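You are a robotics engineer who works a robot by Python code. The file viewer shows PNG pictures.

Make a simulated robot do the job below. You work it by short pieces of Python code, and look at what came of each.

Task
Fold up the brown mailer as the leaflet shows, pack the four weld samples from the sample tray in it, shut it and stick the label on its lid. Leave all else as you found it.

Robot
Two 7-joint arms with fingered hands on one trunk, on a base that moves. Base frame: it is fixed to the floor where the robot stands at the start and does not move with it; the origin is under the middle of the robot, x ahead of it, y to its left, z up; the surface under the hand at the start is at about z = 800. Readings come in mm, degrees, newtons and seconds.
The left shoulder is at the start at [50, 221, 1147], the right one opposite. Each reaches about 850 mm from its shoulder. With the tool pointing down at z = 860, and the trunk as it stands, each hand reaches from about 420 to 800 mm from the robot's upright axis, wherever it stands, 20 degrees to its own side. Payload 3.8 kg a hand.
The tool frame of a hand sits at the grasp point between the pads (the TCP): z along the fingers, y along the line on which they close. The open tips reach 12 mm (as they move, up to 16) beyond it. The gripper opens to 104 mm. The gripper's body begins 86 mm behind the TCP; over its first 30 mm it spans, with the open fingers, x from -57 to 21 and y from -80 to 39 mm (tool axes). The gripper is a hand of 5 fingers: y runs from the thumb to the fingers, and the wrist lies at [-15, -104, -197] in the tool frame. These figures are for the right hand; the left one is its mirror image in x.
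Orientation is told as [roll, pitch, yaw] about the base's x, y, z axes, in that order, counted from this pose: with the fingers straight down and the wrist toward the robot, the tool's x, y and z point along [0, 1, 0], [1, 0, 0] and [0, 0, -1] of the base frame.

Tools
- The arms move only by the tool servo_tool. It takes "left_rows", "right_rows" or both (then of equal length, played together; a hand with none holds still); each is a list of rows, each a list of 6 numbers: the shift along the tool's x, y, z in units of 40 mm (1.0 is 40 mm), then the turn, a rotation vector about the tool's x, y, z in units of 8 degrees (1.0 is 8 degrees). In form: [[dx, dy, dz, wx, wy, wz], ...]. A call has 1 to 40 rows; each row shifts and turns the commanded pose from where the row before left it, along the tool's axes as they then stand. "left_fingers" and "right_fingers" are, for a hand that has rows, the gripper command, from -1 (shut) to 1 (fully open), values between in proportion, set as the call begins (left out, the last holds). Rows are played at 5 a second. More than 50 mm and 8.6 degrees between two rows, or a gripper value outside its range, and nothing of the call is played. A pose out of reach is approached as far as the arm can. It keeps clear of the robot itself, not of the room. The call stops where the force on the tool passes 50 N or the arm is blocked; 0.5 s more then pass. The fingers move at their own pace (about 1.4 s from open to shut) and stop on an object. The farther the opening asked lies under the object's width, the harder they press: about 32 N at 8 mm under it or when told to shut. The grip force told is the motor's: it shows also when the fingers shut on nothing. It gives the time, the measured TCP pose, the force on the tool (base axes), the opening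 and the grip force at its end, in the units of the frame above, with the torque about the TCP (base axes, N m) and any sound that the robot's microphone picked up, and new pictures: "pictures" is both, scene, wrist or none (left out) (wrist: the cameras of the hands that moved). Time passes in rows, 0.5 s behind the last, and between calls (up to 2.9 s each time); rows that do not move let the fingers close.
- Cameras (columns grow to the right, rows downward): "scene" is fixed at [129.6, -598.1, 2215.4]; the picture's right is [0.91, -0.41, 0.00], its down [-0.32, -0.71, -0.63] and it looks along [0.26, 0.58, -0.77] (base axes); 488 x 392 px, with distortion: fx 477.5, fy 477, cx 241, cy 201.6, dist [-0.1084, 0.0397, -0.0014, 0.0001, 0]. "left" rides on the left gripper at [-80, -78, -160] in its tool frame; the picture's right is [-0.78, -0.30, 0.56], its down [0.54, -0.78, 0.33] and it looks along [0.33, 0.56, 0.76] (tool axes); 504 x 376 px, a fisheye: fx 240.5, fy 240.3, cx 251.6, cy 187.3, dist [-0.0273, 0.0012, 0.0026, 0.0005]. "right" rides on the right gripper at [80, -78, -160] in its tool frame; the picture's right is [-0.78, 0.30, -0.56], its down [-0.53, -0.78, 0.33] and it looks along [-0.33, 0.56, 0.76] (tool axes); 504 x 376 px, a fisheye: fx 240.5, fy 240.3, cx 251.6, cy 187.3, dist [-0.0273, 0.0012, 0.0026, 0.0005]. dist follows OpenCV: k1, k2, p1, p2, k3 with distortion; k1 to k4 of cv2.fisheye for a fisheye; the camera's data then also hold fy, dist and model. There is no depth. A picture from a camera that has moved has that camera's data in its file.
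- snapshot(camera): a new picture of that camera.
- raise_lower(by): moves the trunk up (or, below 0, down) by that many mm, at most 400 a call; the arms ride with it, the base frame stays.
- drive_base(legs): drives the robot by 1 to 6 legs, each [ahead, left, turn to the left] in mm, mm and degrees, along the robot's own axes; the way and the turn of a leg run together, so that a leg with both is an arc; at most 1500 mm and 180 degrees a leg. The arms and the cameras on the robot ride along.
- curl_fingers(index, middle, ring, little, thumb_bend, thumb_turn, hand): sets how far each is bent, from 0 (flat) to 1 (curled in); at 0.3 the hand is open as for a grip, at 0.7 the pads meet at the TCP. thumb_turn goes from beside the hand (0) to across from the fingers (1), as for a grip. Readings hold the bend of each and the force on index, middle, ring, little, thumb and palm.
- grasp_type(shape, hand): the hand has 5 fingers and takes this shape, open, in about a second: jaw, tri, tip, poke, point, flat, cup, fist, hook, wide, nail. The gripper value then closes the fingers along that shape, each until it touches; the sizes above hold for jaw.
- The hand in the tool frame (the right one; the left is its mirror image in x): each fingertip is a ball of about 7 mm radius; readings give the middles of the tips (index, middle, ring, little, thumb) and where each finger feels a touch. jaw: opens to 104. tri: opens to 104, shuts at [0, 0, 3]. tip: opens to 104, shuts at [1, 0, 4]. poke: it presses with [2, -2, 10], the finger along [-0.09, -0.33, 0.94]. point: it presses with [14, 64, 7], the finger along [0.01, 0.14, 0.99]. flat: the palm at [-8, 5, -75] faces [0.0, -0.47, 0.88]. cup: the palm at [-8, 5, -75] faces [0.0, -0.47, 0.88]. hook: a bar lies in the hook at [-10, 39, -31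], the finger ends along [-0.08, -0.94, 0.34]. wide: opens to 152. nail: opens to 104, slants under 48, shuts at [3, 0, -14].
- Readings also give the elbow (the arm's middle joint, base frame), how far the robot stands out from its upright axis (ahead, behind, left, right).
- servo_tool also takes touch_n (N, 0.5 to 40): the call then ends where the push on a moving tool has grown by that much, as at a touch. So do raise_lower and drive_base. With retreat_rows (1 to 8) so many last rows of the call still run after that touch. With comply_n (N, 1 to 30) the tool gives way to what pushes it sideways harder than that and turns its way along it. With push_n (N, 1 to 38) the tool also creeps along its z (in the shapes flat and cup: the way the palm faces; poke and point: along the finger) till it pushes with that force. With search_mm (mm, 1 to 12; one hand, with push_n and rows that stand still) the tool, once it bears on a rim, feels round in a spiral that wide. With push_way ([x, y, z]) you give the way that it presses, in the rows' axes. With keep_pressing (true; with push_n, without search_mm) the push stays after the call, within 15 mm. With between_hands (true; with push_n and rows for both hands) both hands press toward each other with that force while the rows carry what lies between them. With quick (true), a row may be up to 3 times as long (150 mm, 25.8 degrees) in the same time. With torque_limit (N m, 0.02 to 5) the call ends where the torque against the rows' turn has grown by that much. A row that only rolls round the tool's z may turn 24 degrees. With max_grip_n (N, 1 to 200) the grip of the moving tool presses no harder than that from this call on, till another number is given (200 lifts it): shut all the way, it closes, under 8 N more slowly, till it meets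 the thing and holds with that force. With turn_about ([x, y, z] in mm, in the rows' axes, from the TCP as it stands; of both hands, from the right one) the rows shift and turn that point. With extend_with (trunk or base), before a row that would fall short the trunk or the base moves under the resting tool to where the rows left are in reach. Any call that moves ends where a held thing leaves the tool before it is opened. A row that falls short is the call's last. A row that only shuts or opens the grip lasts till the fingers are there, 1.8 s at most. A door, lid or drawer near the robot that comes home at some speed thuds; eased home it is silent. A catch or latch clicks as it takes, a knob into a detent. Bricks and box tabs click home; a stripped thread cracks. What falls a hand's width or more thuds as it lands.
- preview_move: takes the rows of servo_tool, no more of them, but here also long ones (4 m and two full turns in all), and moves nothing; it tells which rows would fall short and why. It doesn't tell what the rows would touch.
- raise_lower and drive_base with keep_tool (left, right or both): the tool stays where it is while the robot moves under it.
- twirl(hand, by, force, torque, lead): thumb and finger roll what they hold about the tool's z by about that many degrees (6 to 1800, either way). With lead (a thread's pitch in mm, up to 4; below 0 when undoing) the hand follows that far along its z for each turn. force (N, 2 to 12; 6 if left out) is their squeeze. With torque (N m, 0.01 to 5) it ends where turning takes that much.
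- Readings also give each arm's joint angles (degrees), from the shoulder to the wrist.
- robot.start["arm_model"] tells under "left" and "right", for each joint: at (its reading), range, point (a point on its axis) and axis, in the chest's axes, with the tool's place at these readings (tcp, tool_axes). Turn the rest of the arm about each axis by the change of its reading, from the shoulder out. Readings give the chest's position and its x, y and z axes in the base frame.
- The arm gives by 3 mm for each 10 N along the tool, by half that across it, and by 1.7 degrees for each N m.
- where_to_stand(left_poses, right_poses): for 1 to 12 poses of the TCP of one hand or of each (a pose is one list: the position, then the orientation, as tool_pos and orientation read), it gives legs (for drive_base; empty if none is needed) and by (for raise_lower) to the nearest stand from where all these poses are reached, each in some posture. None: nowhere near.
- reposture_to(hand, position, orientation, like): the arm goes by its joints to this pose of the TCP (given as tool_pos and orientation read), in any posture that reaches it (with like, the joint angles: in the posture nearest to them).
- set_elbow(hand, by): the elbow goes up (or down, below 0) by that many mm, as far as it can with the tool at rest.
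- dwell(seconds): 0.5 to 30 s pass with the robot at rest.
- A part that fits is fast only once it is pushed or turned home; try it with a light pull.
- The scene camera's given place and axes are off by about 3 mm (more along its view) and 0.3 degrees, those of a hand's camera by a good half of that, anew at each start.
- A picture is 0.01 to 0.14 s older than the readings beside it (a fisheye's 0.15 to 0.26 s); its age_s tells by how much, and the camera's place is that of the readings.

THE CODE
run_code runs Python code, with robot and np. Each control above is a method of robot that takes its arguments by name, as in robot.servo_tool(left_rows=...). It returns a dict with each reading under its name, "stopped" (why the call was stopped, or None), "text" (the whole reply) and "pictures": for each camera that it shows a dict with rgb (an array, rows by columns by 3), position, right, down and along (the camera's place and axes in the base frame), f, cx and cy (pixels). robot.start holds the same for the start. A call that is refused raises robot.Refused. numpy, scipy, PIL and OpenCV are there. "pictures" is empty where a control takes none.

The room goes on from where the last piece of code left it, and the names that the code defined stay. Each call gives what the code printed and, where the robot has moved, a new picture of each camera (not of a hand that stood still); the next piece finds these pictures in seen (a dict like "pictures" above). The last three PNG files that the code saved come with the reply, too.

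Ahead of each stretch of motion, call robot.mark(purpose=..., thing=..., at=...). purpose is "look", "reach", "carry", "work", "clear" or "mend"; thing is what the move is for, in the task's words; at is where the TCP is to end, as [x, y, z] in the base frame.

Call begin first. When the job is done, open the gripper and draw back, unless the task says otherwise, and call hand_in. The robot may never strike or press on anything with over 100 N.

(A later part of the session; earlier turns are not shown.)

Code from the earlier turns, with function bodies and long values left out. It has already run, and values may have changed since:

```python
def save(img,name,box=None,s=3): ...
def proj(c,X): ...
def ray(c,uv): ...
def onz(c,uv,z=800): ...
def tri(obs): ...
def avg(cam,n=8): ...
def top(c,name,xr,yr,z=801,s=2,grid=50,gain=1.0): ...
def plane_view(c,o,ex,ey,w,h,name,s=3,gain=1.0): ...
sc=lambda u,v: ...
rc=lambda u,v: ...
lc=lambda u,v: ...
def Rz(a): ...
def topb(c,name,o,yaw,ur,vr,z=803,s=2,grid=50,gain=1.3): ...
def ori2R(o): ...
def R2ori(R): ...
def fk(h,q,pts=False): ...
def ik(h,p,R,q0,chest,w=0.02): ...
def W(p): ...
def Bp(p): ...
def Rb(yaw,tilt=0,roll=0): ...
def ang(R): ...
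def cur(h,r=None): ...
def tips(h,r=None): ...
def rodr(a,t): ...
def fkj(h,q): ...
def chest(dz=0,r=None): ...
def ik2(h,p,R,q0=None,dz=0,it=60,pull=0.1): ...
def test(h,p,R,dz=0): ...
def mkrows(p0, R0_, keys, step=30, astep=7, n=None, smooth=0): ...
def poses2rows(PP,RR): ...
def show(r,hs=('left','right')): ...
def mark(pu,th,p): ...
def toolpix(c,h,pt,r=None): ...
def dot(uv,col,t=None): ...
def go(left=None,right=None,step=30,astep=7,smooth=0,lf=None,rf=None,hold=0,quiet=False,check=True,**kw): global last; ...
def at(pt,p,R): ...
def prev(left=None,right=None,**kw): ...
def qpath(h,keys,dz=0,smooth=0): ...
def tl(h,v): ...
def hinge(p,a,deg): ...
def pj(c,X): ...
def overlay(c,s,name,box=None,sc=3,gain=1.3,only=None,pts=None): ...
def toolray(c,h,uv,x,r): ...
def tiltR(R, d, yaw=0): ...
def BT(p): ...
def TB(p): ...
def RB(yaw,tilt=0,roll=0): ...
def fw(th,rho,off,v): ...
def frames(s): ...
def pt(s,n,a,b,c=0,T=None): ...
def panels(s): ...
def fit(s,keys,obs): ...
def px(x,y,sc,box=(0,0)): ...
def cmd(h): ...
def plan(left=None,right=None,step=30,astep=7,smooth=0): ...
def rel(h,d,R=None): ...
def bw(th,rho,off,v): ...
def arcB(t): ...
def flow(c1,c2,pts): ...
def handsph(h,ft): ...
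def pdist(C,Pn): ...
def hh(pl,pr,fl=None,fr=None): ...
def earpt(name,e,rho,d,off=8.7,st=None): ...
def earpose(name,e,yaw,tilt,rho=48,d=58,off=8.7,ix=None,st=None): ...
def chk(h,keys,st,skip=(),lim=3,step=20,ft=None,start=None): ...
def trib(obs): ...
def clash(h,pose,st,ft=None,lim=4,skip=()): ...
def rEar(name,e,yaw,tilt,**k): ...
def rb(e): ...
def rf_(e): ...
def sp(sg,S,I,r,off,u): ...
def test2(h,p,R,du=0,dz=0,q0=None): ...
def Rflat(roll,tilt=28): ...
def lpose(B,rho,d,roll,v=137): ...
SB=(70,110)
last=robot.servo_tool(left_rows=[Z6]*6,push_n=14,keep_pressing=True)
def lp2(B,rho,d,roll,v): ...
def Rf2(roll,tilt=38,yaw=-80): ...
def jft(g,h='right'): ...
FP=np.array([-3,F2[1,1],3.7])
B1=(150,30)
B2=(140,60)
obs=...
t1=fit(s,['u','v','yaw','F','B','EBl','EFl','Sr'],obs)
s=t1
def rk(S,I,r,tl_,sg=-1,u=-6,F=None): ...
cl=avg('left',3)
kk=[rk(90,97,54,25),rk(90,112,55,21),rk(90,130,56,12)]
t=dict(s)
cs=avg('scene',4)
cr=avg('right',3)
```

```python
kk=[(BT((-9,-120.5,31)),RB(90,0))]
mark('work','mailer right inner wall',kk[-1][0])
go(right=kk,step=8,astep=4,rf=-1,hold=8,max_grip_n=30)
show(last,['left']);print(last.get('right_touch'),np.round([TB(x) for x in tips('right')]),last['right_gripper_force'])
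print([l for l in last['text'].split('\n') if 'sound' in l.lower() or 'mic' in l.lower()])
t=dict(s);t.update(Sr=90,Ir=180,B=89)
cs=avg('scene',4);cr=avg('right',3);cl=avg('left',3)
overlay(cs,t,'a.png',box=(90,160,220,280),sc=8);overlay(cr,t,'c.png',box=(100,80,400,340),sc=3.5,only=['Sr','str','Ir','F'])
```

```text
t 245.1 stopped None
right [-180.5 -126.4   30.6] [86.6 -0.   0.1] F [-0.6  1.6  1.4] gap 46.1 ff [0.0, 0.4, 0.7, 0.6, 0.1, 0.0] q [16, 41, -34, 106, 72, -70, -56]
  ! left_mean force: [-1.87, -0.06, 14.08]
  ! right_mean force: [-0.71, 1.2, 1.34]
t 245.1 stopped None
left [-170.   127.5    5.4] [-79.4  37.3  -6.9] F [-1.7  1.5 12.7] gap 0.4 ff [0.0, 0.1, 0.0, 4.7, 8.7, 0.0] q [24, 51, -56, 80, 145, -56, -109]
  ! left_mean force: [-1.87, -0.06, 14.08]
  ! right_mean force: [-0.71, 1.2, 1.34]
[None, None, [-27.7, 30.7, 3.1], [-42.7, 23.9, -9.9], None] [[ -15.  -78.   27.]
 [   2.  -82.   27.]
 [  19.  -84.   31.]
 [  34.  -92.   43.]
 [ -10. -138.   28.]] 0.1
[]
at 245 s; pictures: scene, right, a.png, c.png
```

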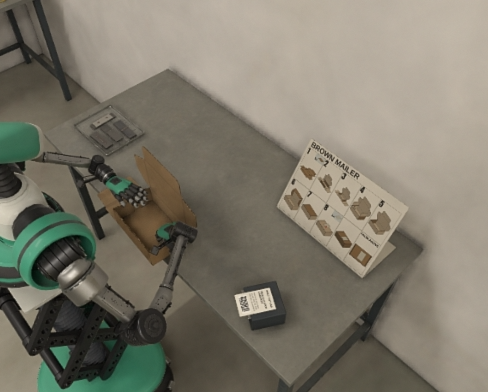

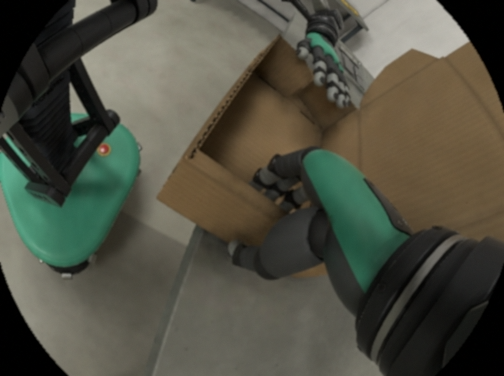

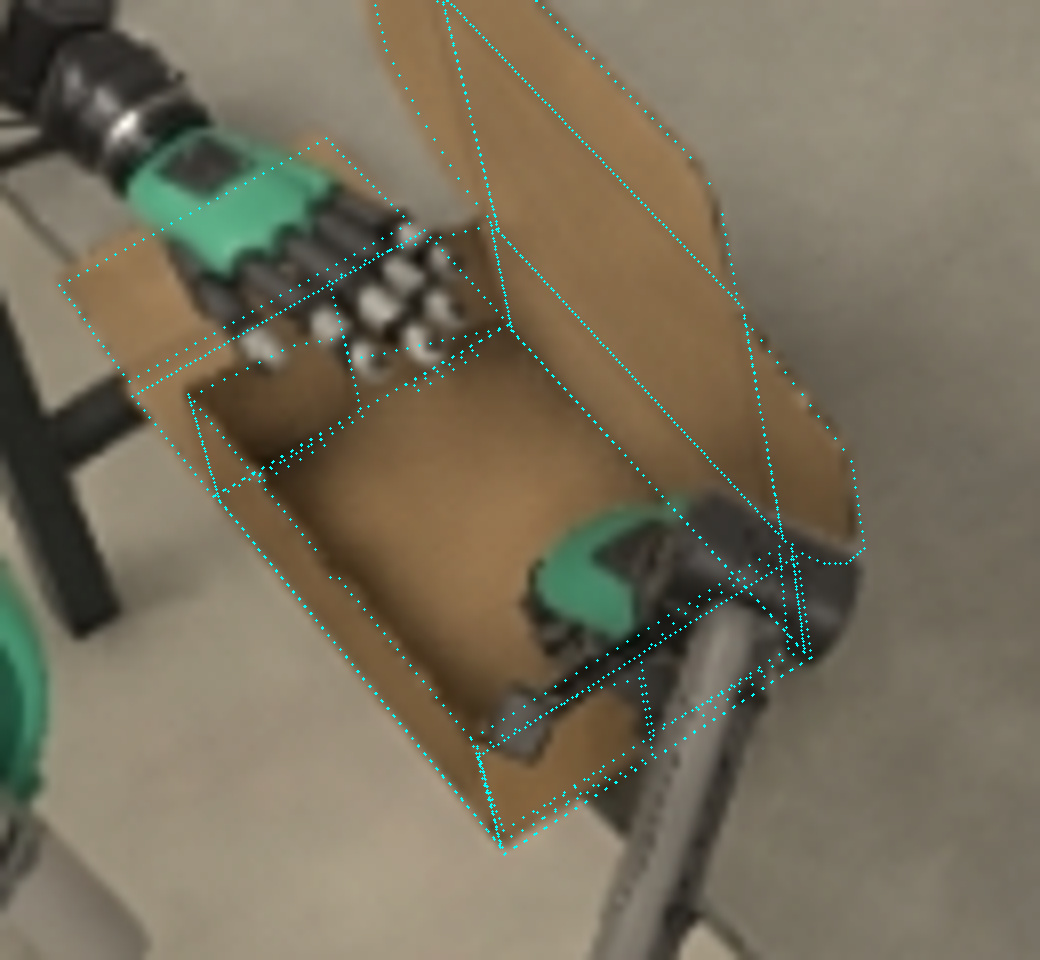

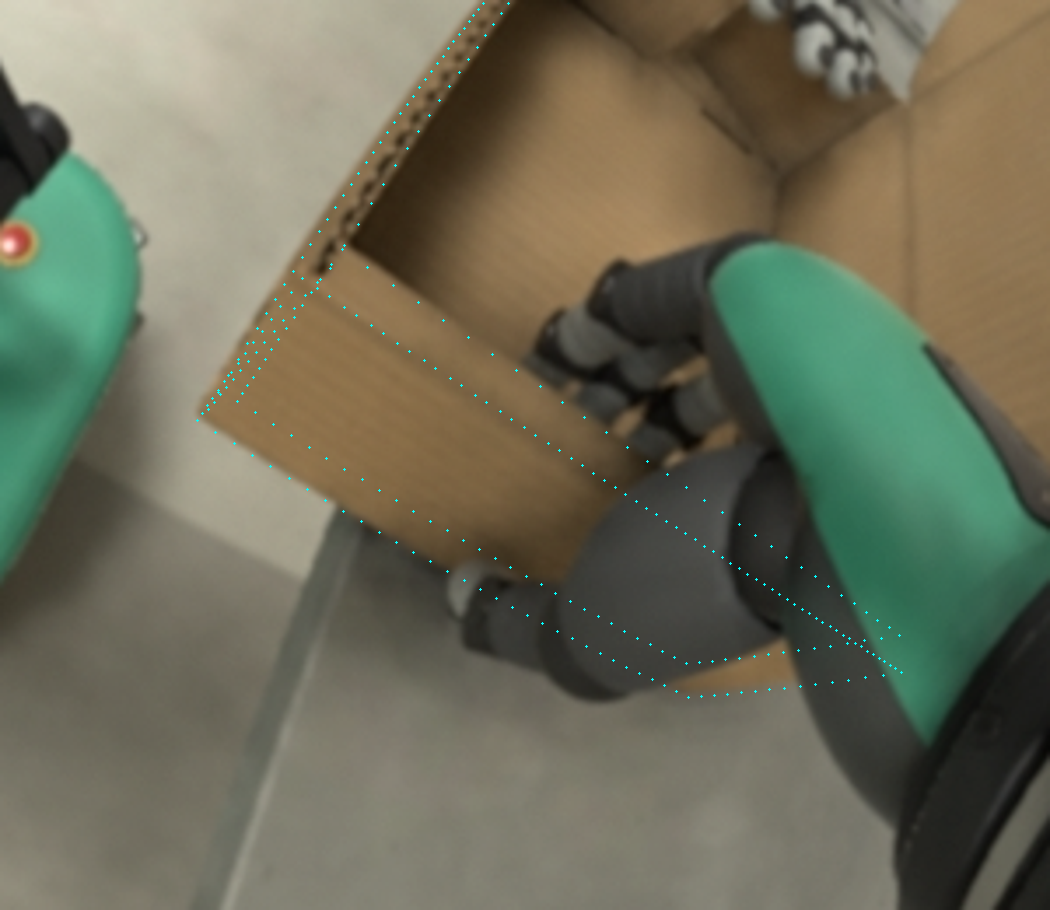

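```python
last=robot.dwell(seconds=0.5);show(last)
print(last.get('right_touch'),np.round([TB(x) for x in tips('right')]),last['right_gripper_force'])
print([l for l in last['text'].split('\n') if 'sound' in l.lower() or 'mic' in l.lower()])
cs=avg('scene',4);cr=avg('right',3);cl=avg('left',3)
overlay(cs,t,'a.png',box=(90,160,220,280),sc=8);overlay(cr,t,'c.png',box=(100,80,400,340),sc=3.5,only=['Sr','str','Ir','F']);overlay(cl,t,'b.png',box=(150,30,400,330),sc=3.3)
```

```text
t 246.6 stopped None
left [-170.1  127.4    4.9] [-79.4  37.1  -7. ] F [-1.9  0.3 12.9] gap 0.4 ff [0.0, 0.0, 0.0, 3.9, 8.6, 0.1] q [24, 51, -56, 80, 145, -56, -109]
right [-180.8 -127.1   31.8] [86.6 -0.   0.2] F [-0.4 -0.8  0.1] gap 44.0 ff [0.0, 1.2, 0.5, 0.0, 2.8, 0.1] q [16, 41, -34, 106, 72, -70, -56]
  ! left_mean force: [-1.75, 0.07, 12.75]
  ! right_mean force: [-0.06, 0.11, 0.55]
[None, [-10.6, 31.5, 6.1], [-28.0, 29.8, 3.9], None, [0.1, -5.8, 1.3]] [[ -15.  -83.   28.]
 [   2.  -84.   27.]
 [  18.  -85.   32.]
 [  33.  -82.   43.]
 [  -9. -132.   31.]] 9.8
[]
at 247 s; pictures: scene, right, a.png, c.png, b.png
```

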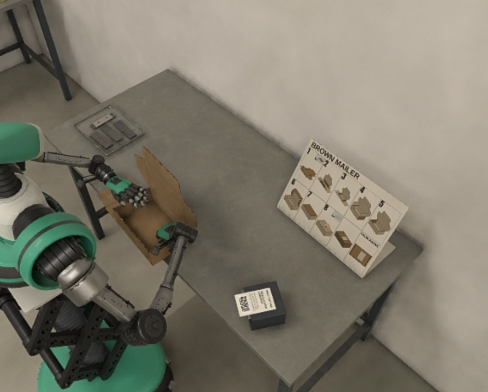

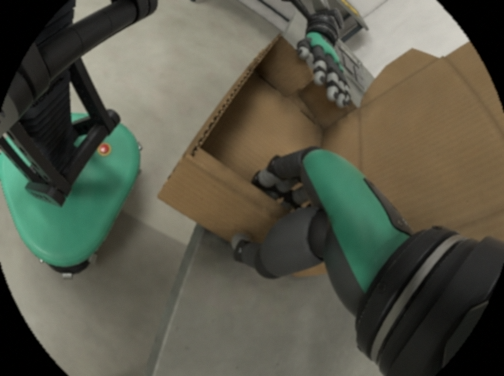

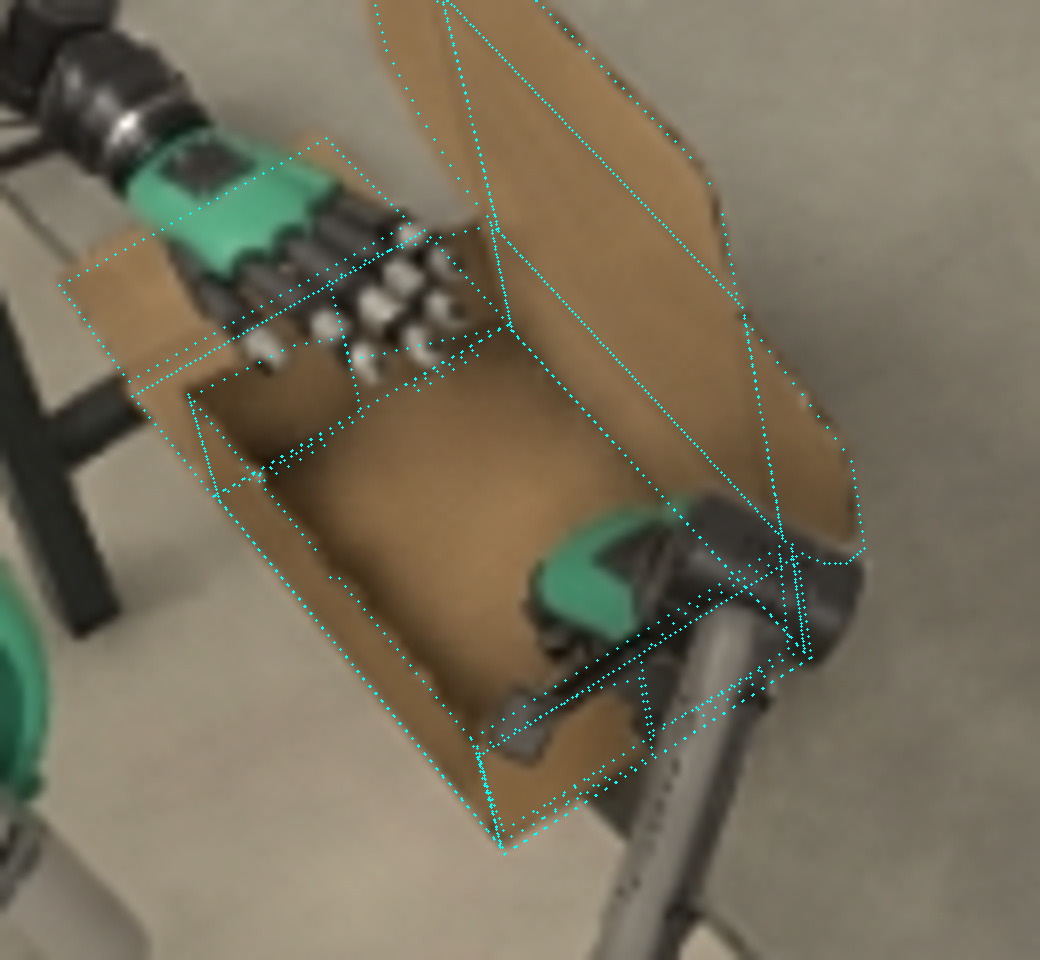

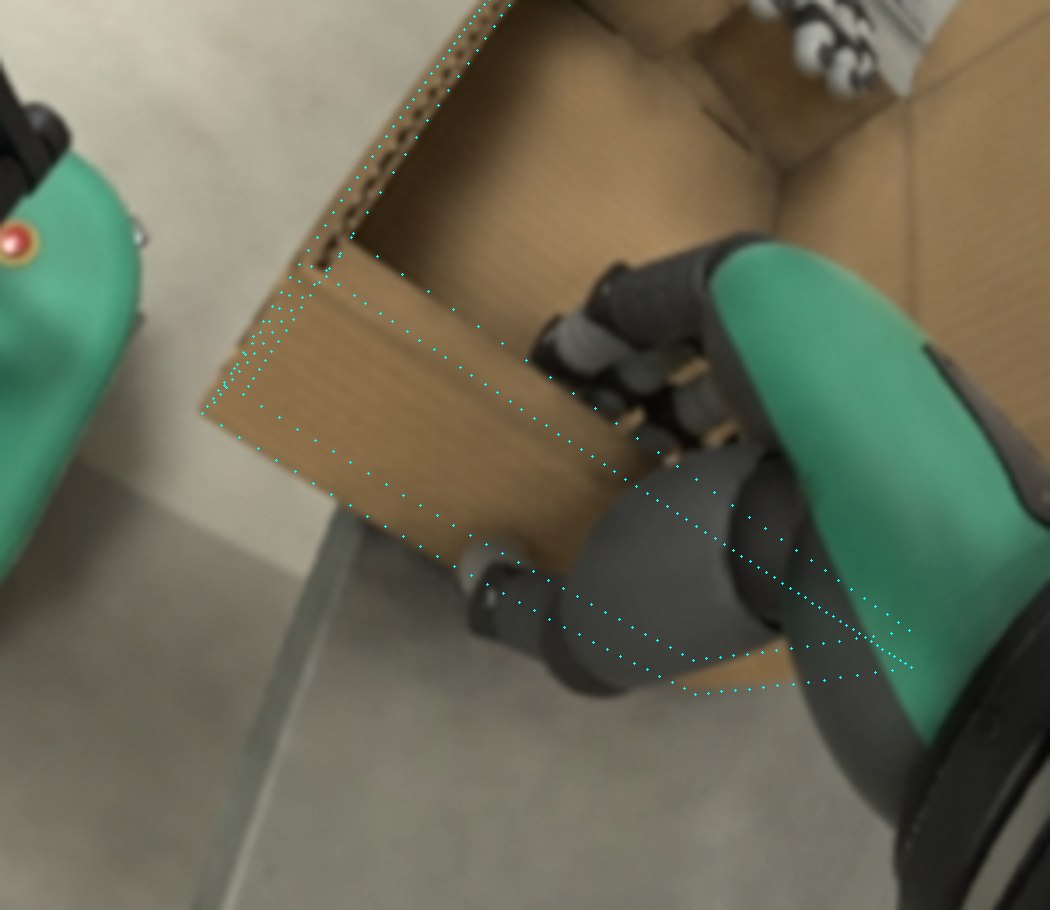

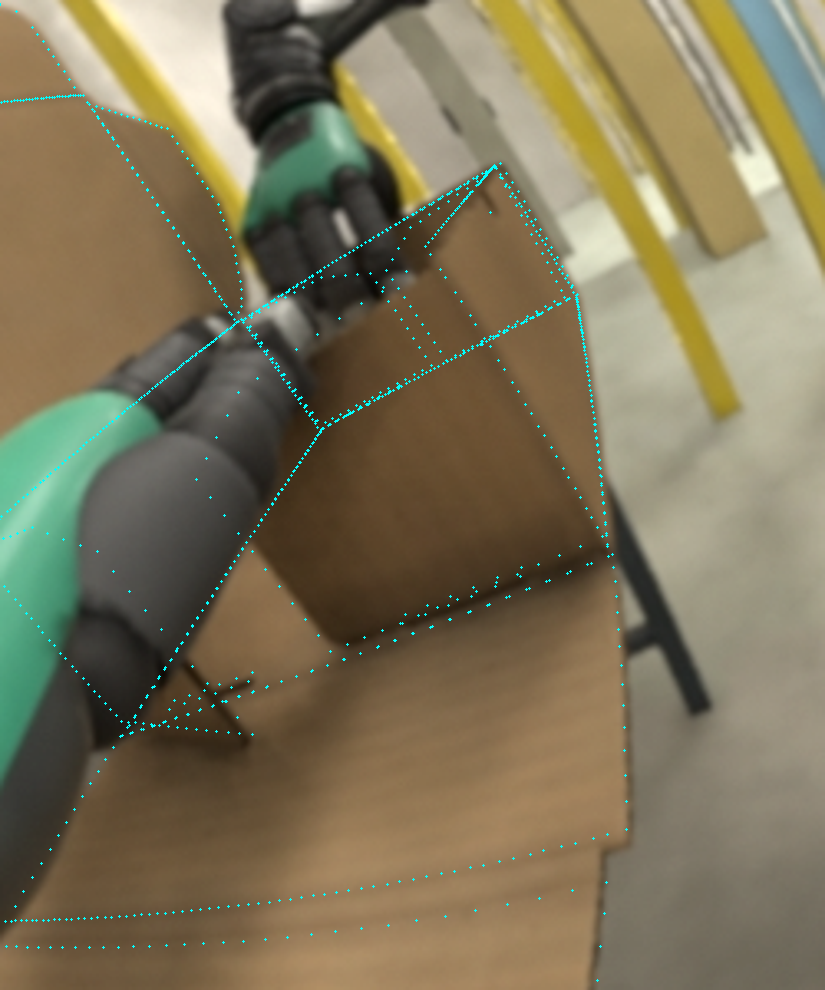

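```python
print(last['right_bend'])
last=robot.curl_fingers(index=.7,middle=.7,ring=.7,little=.7,hand='right');show(last)
print(last.get('right_touch'),np.round([TB(x) for x in tips('right')]),last['right_gripper_force'],last['right_bend'])
print(last['text'][-400:])
cs=avg('scene',4);cr=avg('right',3)
overlay(cs,t,'a.png',box=(90,160,220,280),sc=8);overlay(cr,t,'c.png',box=(100,80,400,340),sc=3.5,only=['Sr','str','Ir','F'])
```

```text
[0.45, 0.47, 0.48, 0.48, 0.64, 1.0]
t 249.4 stopped None
left [-169.3  128.8    6. ] [-79.4  37.3  -6.8] F [ 1.2  0.4 15.4] gap 0.4 ff [0.0, 0.1, 0.0, 8.4, 7.3, 0.0] q [24, 51, -55, 80, 145, -56, -109]
right [-182.  -123.2   31.1] [87.8 -0.   0.1] F [-1.   5.4  0.5] gap 6.0 ff [3.3, 5.1, 3.1, 9.7, 17.1, 0.1] q [17, 41, -34, 106, 72, -71, -57]
  ! left_mean force: [-0.24, 0.23, 13.98]
  ! right_mean force: [-0.42, -0.1, -0.31]
[[5.9, 13.0, 5.6], [-13.3, 11.7, 9.0], [-30.9, 10.2, 4.5], [-45.6, 10.1, -10.3], [0.6, 2.5, 0.6]] [[ -17. -100.   25.]
 [   3. -100.   22.]
 [  21. -100.   27.]
 [  35. -102.   42.]
 [ -10. -120.   30.]] 19.3 [0.59, 0.59, 0.61, 0.64, 0.72, 1.0]
45.6, 10.1, -10.3], [0.6, 2.5, 0.6]]
right_joint angles: [16.6, 41.1, -34.2, 105.7, 72.2, -70.9, -57.0]
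right_elbow: [117.4, -2.1, 1037.7]
trunk travel left (down, up): [-327.0, 130.0]
robot x, y, heading: [-99.0, 347.5, 18.1]
stands out: [451.0, 368.0, 508.0, 480.0]
chest position: [-120.1, 340.1, 1255.2]
chest axes: [[0.9499, 0.3094, -0.0448], [-0.3097, 0.9508, -0.0002], [0.0425, 0.0141, 0.999]]
at 249 s; pictures: scene, right, a.png, c.png
```

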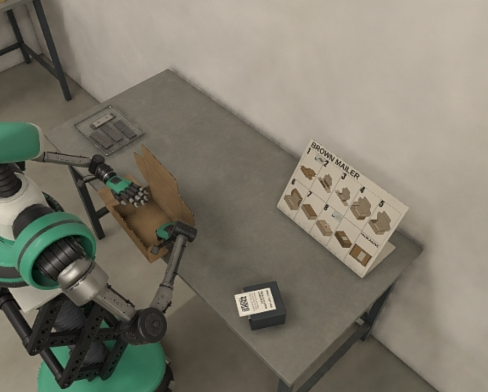

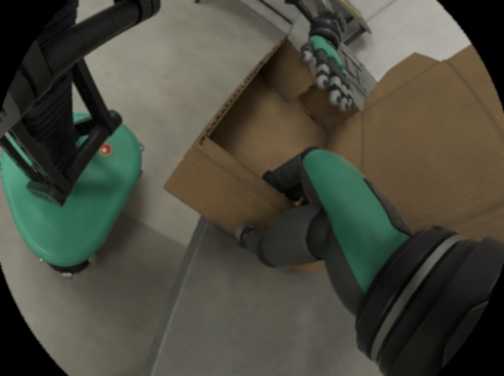

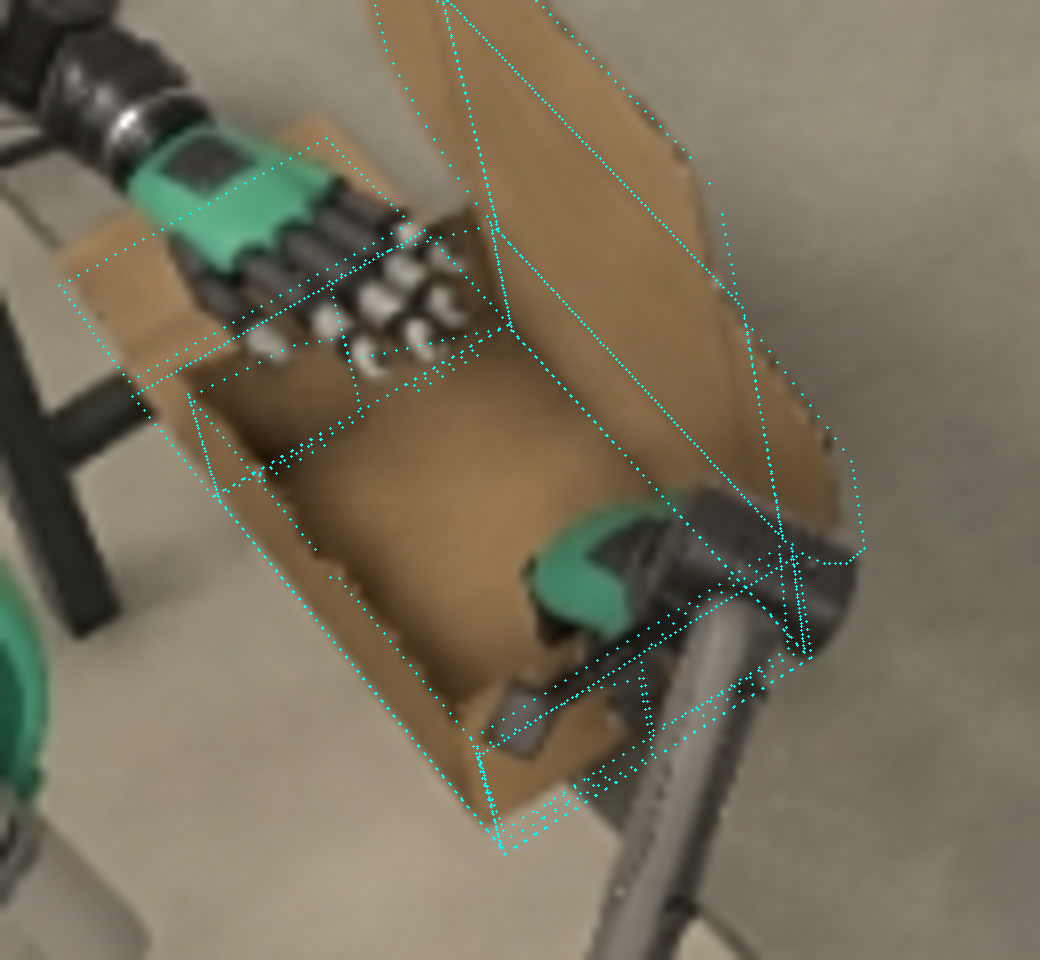

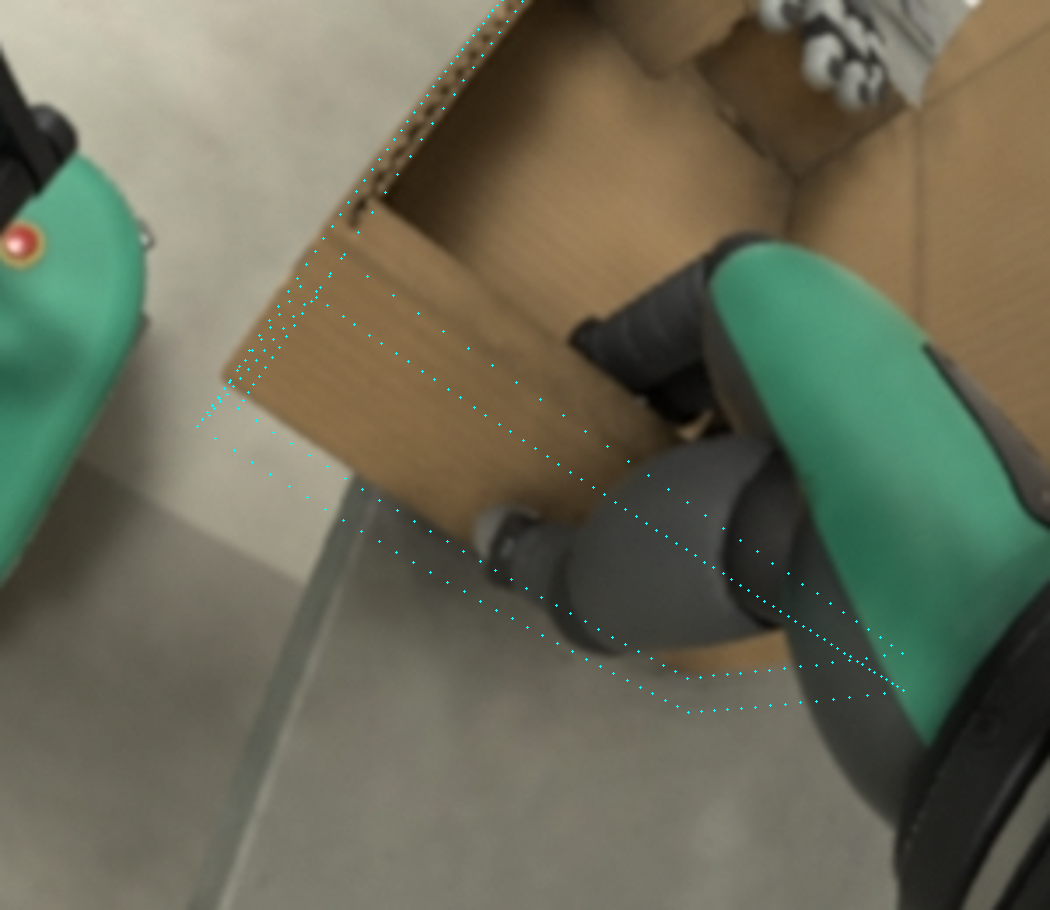

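```python
print(last['text']);print([k for k in last.keys()])
cl=avg('left',4);overlay(cl,None,'b.png',box=(150,30,400,330),sc=3.3,gain=1.6)
```

```text
t: 249.4
left_tool_pos: [212.0, 589.6, 806.0]
left_orientation: [-6.8, -37.3, -60.7]
left_ft_force: [1.0, 0.8, 15.4]
left_mean force: [-0.24, 0.23, 13.98]
left_still pressing with: 14
left_wrist_torque: [0.03, -0.23, 0.09]
left_finger_gap: 0.4
left_gripper_force: 0.1
left_shape: flat
left_bend: [0.0, 0.0, 0.0, 0.0, 0.72, 0.0]
left_finger forces: [0.0, 0.1, 0.0, 8.4, 7.3, 0.0]
left_fingertips: [[-11.6, 95.8, -24.3], [10.7, 105.8, -18.9], [33.4, 98.0, -23.8], [55.4, 78.0, -37.8], [-36.0, 57.6, -46.9]]
left_touch: [-, -, -, [52.9, 50.8, -52.9], [-33.9, 44.5, -47.6]]
left_joint angles: [24.1, 51.2, -55.4, 79.7, 145.2, -56.0, -109.4]
left_elbow: [-130.5, 795.2, 1073.8]
right_tool_pos: [280.8, 346.9, 831.1]
right_orientation: [0.1, 0.0, 106.5]
right_ft_force: [-2.7, 4.8, 0.5]
right_mean force: [-0.42, -0.1, -0.31]
right_wrist_torque: [-0.03, 0.04, 0.62]
right_finger_gap: 6.0
right_gripper_force: 19.3
right_shape: fingers
right_bend: [0.59, 0.59, 0.61, 0.64, 0.72, 1.0]
right_finger forces: [3.3, 5.1, 3.1, 9.7, 17.1, 0.1]
right_fingertips: [[6.3, 17.8, 6.4], [-14.2, 17.4, 9.0], [-31.5, 16.4, 3.8], [-46.2, 14.9, -10.7], [0.0, -2.6, 0.9]]
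right_touch: [[5.9, 13.0, 5.6], [-13.3, 11.7, 9.0], [-30.9, 10.2, 4.5], [-45.6, 10.1, -10.3], [0.6, 2.5, 0.6]]
right_joint angles: [16.6, 41.1, -34.2, 105.7, 72.2, -70.9, -57.0]
right_elbow: [117.4, -2.1, 1037.7]
trunk travel left (down, up): [-327.0, 130.0]
robot x, y, heading: [-99.0, 347.5, 18.1]
stands out: [451.0, 368.0, 508.0, 480.0]
chest position: [-120.1, 340.1, 1255.2]
chest axes: [[0.9499, 0.3094, -0.0448], [-0.3097, 0.9508, -0.0002], [0.0425, 0.0141, 0.999]]
['stopped', 'text', 't', 'left_tool_pos', 'left_orientation', 'left_ft_force', 'left_mean force', 'left_still pressing with', 'left_wrist_torque', 'left_finger_gap', 'left_gripper_force', 'left_shape', 'left_bend', 'left_finger forces', 'left_fingertips', 'left_touch', 'left_joint angles', 'left_elbow', 'right_tool_pos', 'right_orientation', 'right_ft_force', 'right_mean force', 'right_wrist_torque', 'right_finger_gap', 'right_gripper_force', 'right_shape', 'right_bend', 'right_finger forces', 'right_fingertips', 'right_touch', 'right_joint angles', 'right_elbow', 'trunk travel left (down, up)', 'robot x, y, heading', 'stands out', 'chest position', 'chest axes', 'pictures']
at 249 s; pictures: b.png
```

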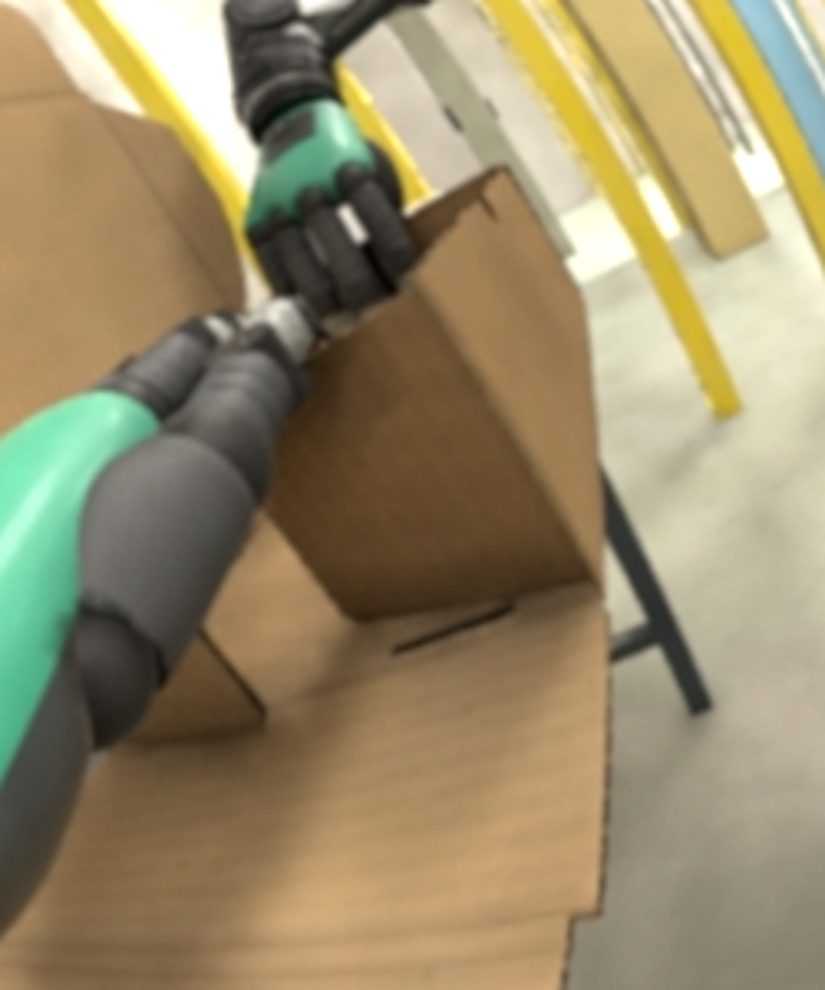

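```python
kk=[(BT((-9,-110,31)),RB(91,0))]
mark('work','mailer right inner wall',kk[-1][0])
go(right=kk,step=6,rf=-0.45,hold=4)
show(last,['left']);print(last.get('right_touch'),np.round([TB(x) for x in tips('right')]),last['right_gripper_force'])
cs=avg('scene',4);cr=avg('right',3);cl=avg('left',3)
overlay(cs,None,'a.png',box=(90,160,220,280),sc=8);overlay(cr,None,'c.png',box=(100,80,400,340),sc=3.5);overlay(cl,None,'b.png',box=(150,30,400,330),sc=3.3,gain=1.6)
```

```text
t 251.1 stopped None
right [-179.3 -115.2   29.4] [87.9 -0.8 -0.2] F [-0.2  2.  -0.6] gap 30.3 ff [0.6, 1.1, 0.0, 0.1, 0.0, 0.1] q [18, 40, -36, 106, 70, -71, -56]
  ! left_mean force: [0.34, 0.46, 14.95]
  ! right_mean force: [-0.42, -0.27, 0.52]
t 251.1 stopped None
left [-167.3  127.9    8.2] [-79.9  37.3  -5.7] F [ 0.9  0.  16.6] gap 0.4 ff [0.0, 0.0, 0.0, 12.9, 3.4, 0.0] q [24, 51, -55, 80, 145, -56, -110]
  ! left_mean force: [0.34, 0.46, 14.95]
  ! right_mean force: [-0.42, -0.27, 0.52]
[[5.7, 16.5, 5.0], [-11.2, 17.0, 5.2], None, None, None] [[ -15.  -86.   25.]
 [   3.  -86.   25.]
 [  20.  -87.   29.]
 [  33.  -84.   41.]
 [  -8. -132.   26.]] 0.1
at 251 s; pictures: scene, right, a.png, c.png, b.png
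```

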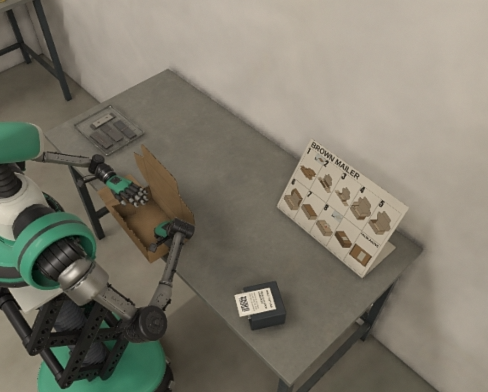

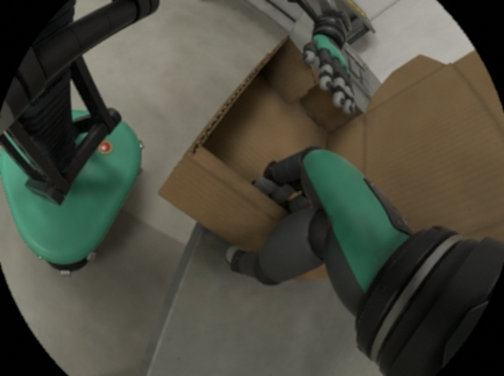

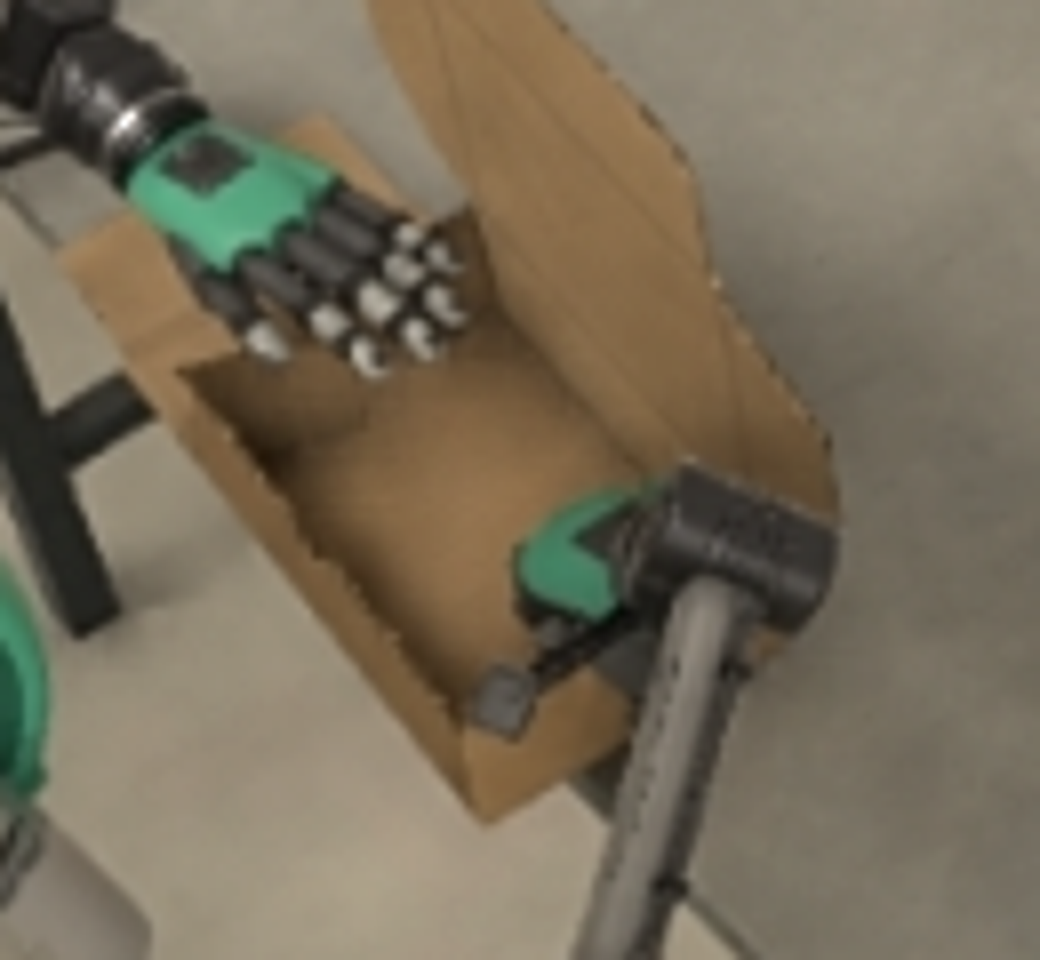

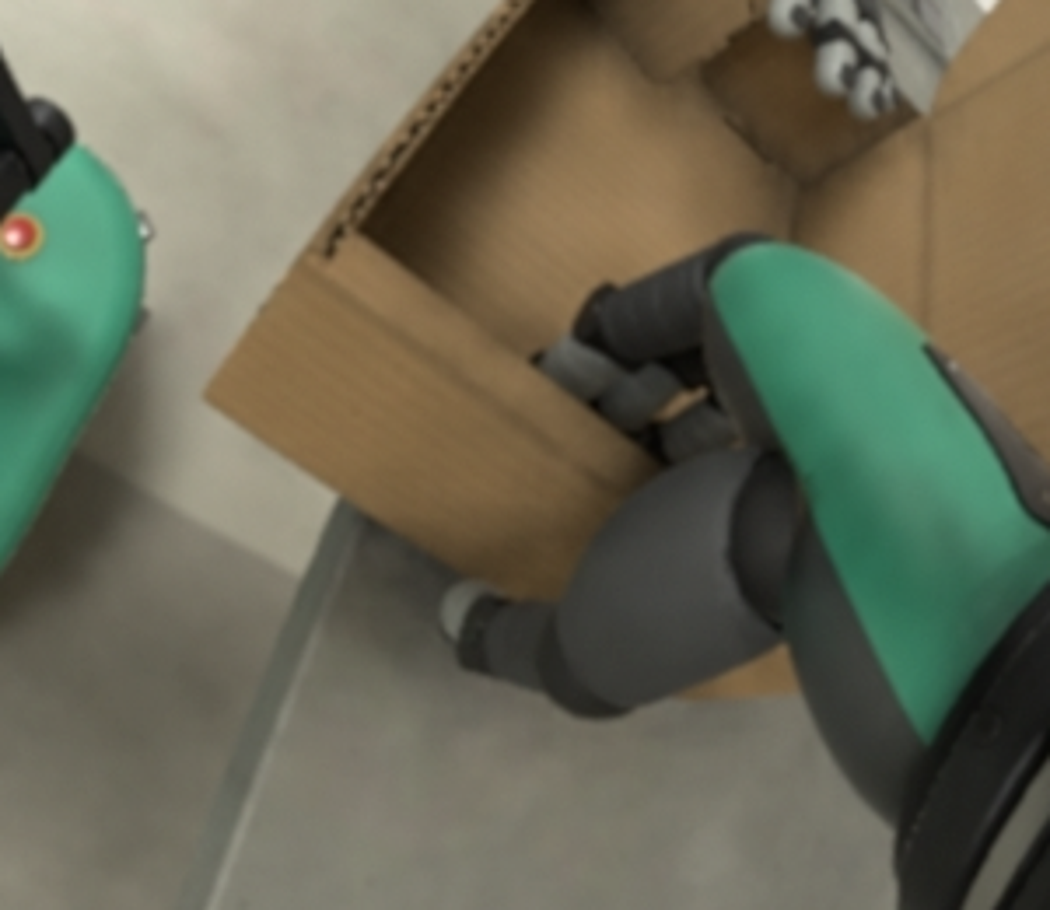

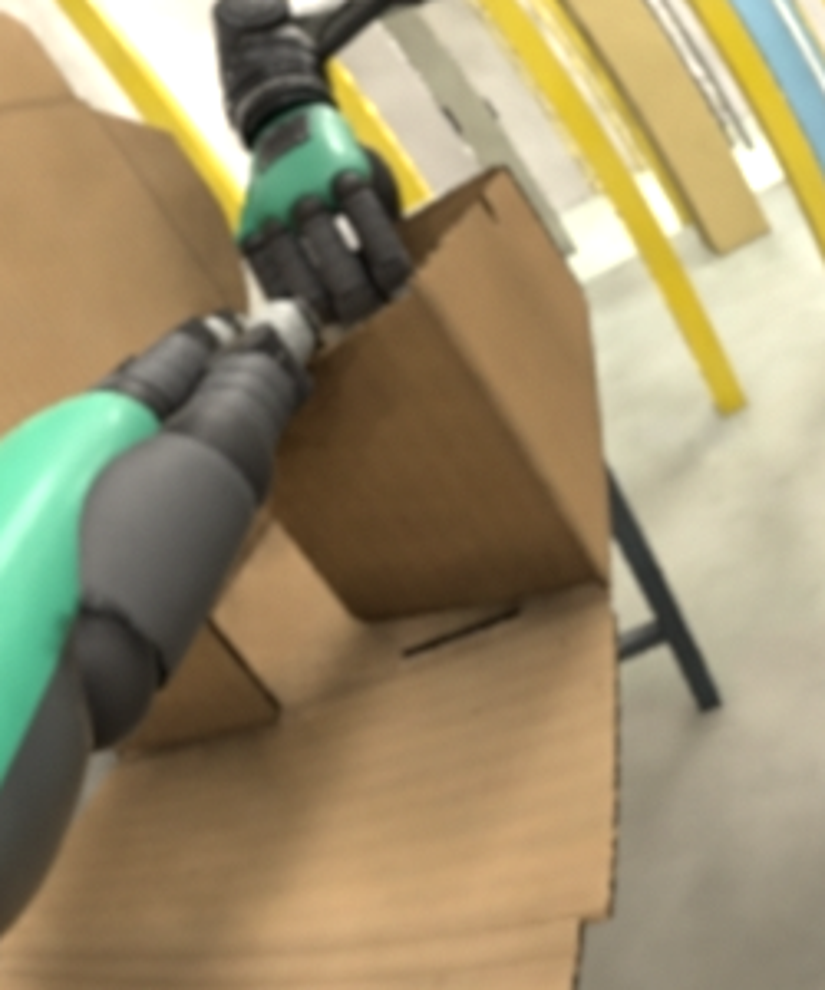

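```python
cs=avg('scene',8);cr=avg('right',8);cl=avg('left',10)
RBX=(100,80)
obs=[(cl,px(614,915,3.3,B1),('Sl',-82,202)),(cl,px(417,290,3.3,B1),('F',-159,121)),(cl,px(617,612,3.3,B1),('Sl',-82,125)),(cl,px(365,620,3.3,B1),('EFl',-84,199)),(cl,px(280,712,3.3,B1),('EBl',84,199)),(cl,px(402,657,3.3,B1),('base',-26,119,1.5)),(cl,px(521,608,3.3,B1),('base',-59,119,1.5)),(cl,px(501,168,3.3,B1),('F',-159,-121)),
(cr,px(206,397,3.5,RBX),('Sr',-82,-125,-1.5)),(cr,px(808,187,3.5,RBX),('base',80,121,1.5)),(cr,px(925,117,3.5,RBX),('B',159,121)),(cs,px(485,828,8,(90,160)),('Sr',-82,-125,-1.5))]
t=dict(s);t.update(Sr=90,Ir=160)
s=fit(t,['u','v','yaw','F','B','EBl','EFl'],obs)
overlay(cl,None,'b.png',box=(255,60,325,130),sc=14,gain=1.6);overlay(cl,s,'a.png',box=(255,60,325,130),sc=14,gain=1.6,only=['Sr','str','Ir','F'])
overlay(cr,s,'c.png',box=(150,110,290,240),sc=7.5,only=['Sr','str','Ir','F'])
```

```text
{'u': -162.9, 'v': 7.6, 'yaw': -4.8, 'F': 92.1, 'B': 89.1, 'EBl': 83.2, 'EFl': 111.2} res [0.4, 1.6, -3.6, -5.9, 0.1, -4.7, 0.3, 0.2, 1.1, 0.6, -1.3, 0.5, -0.3, 1.3, -0.5, -0.8, -0.0, -0.3, 0.2, 0.2, 4.2, -0.4, -0.4, 0.9]
at 251 s; pictures: b.png, a.png, c.png
```

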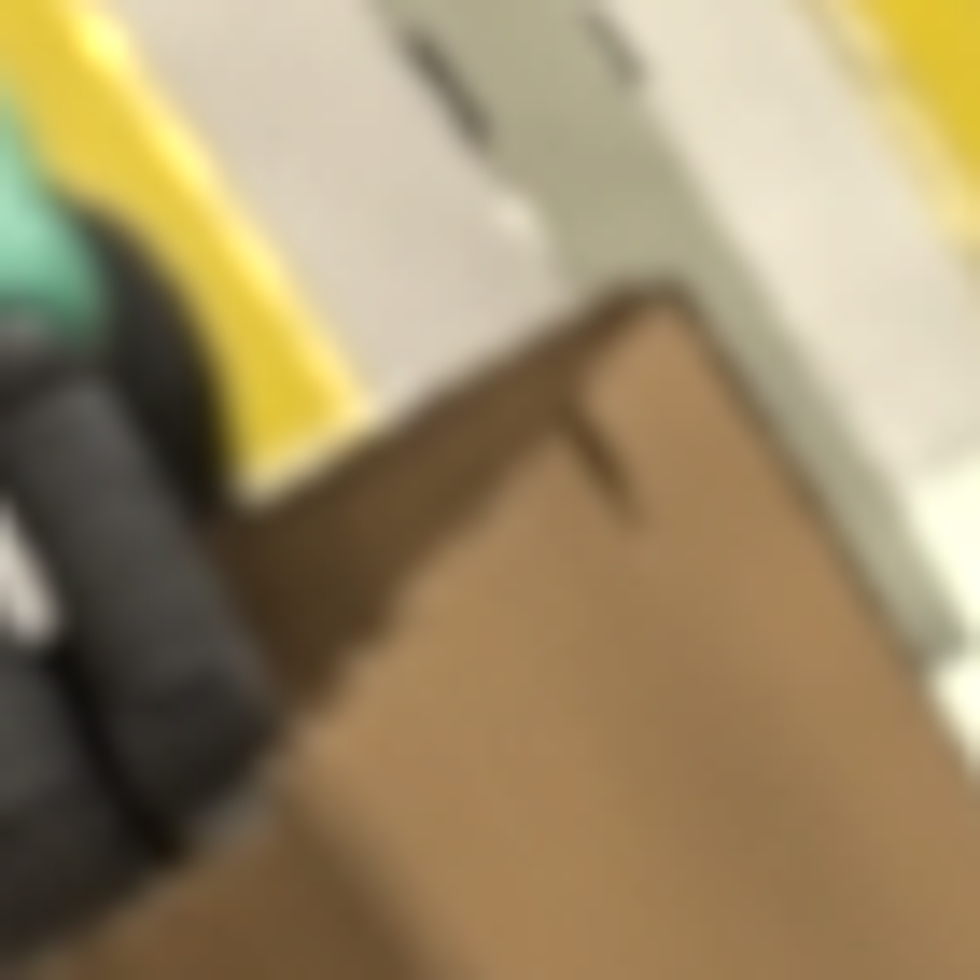

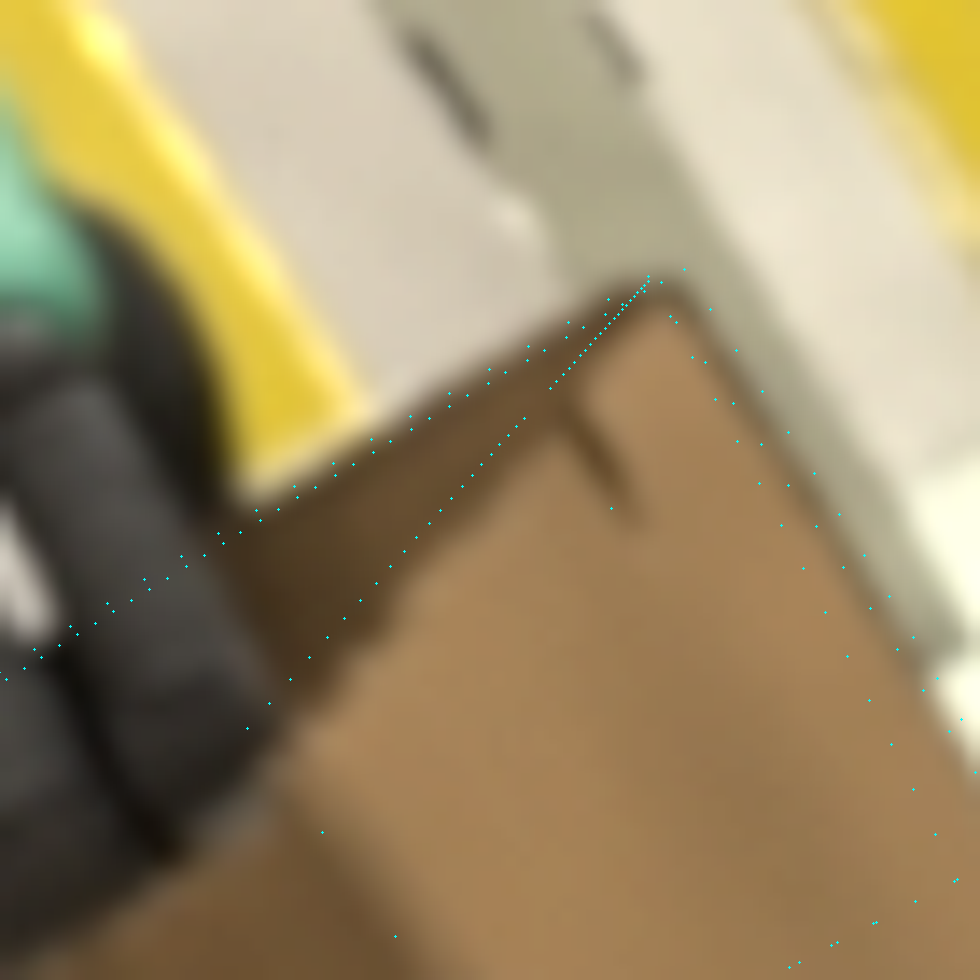

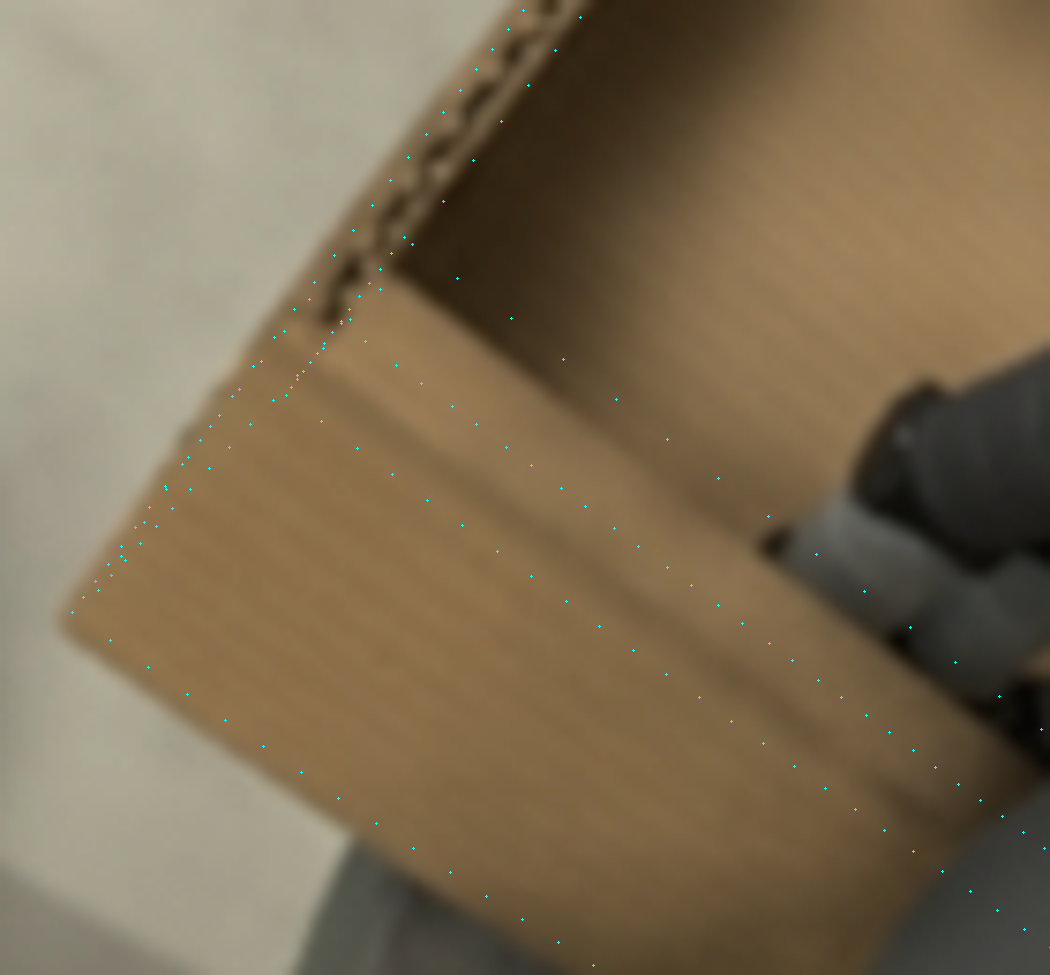

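```python
p,R=cur('right')
kk=[(np.array([-179.3,-114.5,50]),Rb(85.6,0))]
mark('mend','mailer right inner wall',kk[-1][0])
go(right=kk,step=8,rf=-1,hold=14,max_grip_n=22)
show(last,['left']);print(last.get('right_touch'),last['right_fingertips'],last['right_gripper_force'])
print([l for l in last['text'].split('\n') if not l.startswith(('left_','right_','chest','trunk','robot','stands'))])
```

```text
t 255.2 stopped None
right [-179.4 -114.9   48.4] [85.8 -0.6  0. ] F [-0.4 -2.1 -0.7] gap 13.3 ff [6.1, 4.8, 1.5, 0.0, 15.0, 0.0] q [18, 41, -34, 108, 70, -72, -52]
  ! left_mean force: [-1.44, 0.93, 13.78]
  ! right_mean force: [1.07, -2.41, -1.21]
t 255.2 stopped None
left [-169.8  127.6    7.8] [-79.6  37.3  -6.5] F [-2.1  1.6 15.6] gap 0.4 ff [0.1, 0.1, 0.0, 6.7, 7.8, 0.0] q [24, 51, -55, 80, 145, -56, -110]
  ! left_mean force: [-1.44, 0.93, 13.78]
  ! right_mean force: [1.07, -2.41, -1.21]
[[5.6, 9.9, 1.5], [-10.3, 9.3, 2.5], [-27.4, 9.1, -0.6], None, [0.3, -0.1, 1.0]] [[6.3, 13.4, 1.9], [-11.0, 14.8, 2.2], [-26.5, 14.6, -1.0], [-41.5, 16.2, -12.9], [0.1, -5.9, 1.0]] 22.5
['t: 255.2', "right joints allow a turn about the tool's z of: [140.0, -160.0]"]
at 255 s; pictures: scene, right
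```

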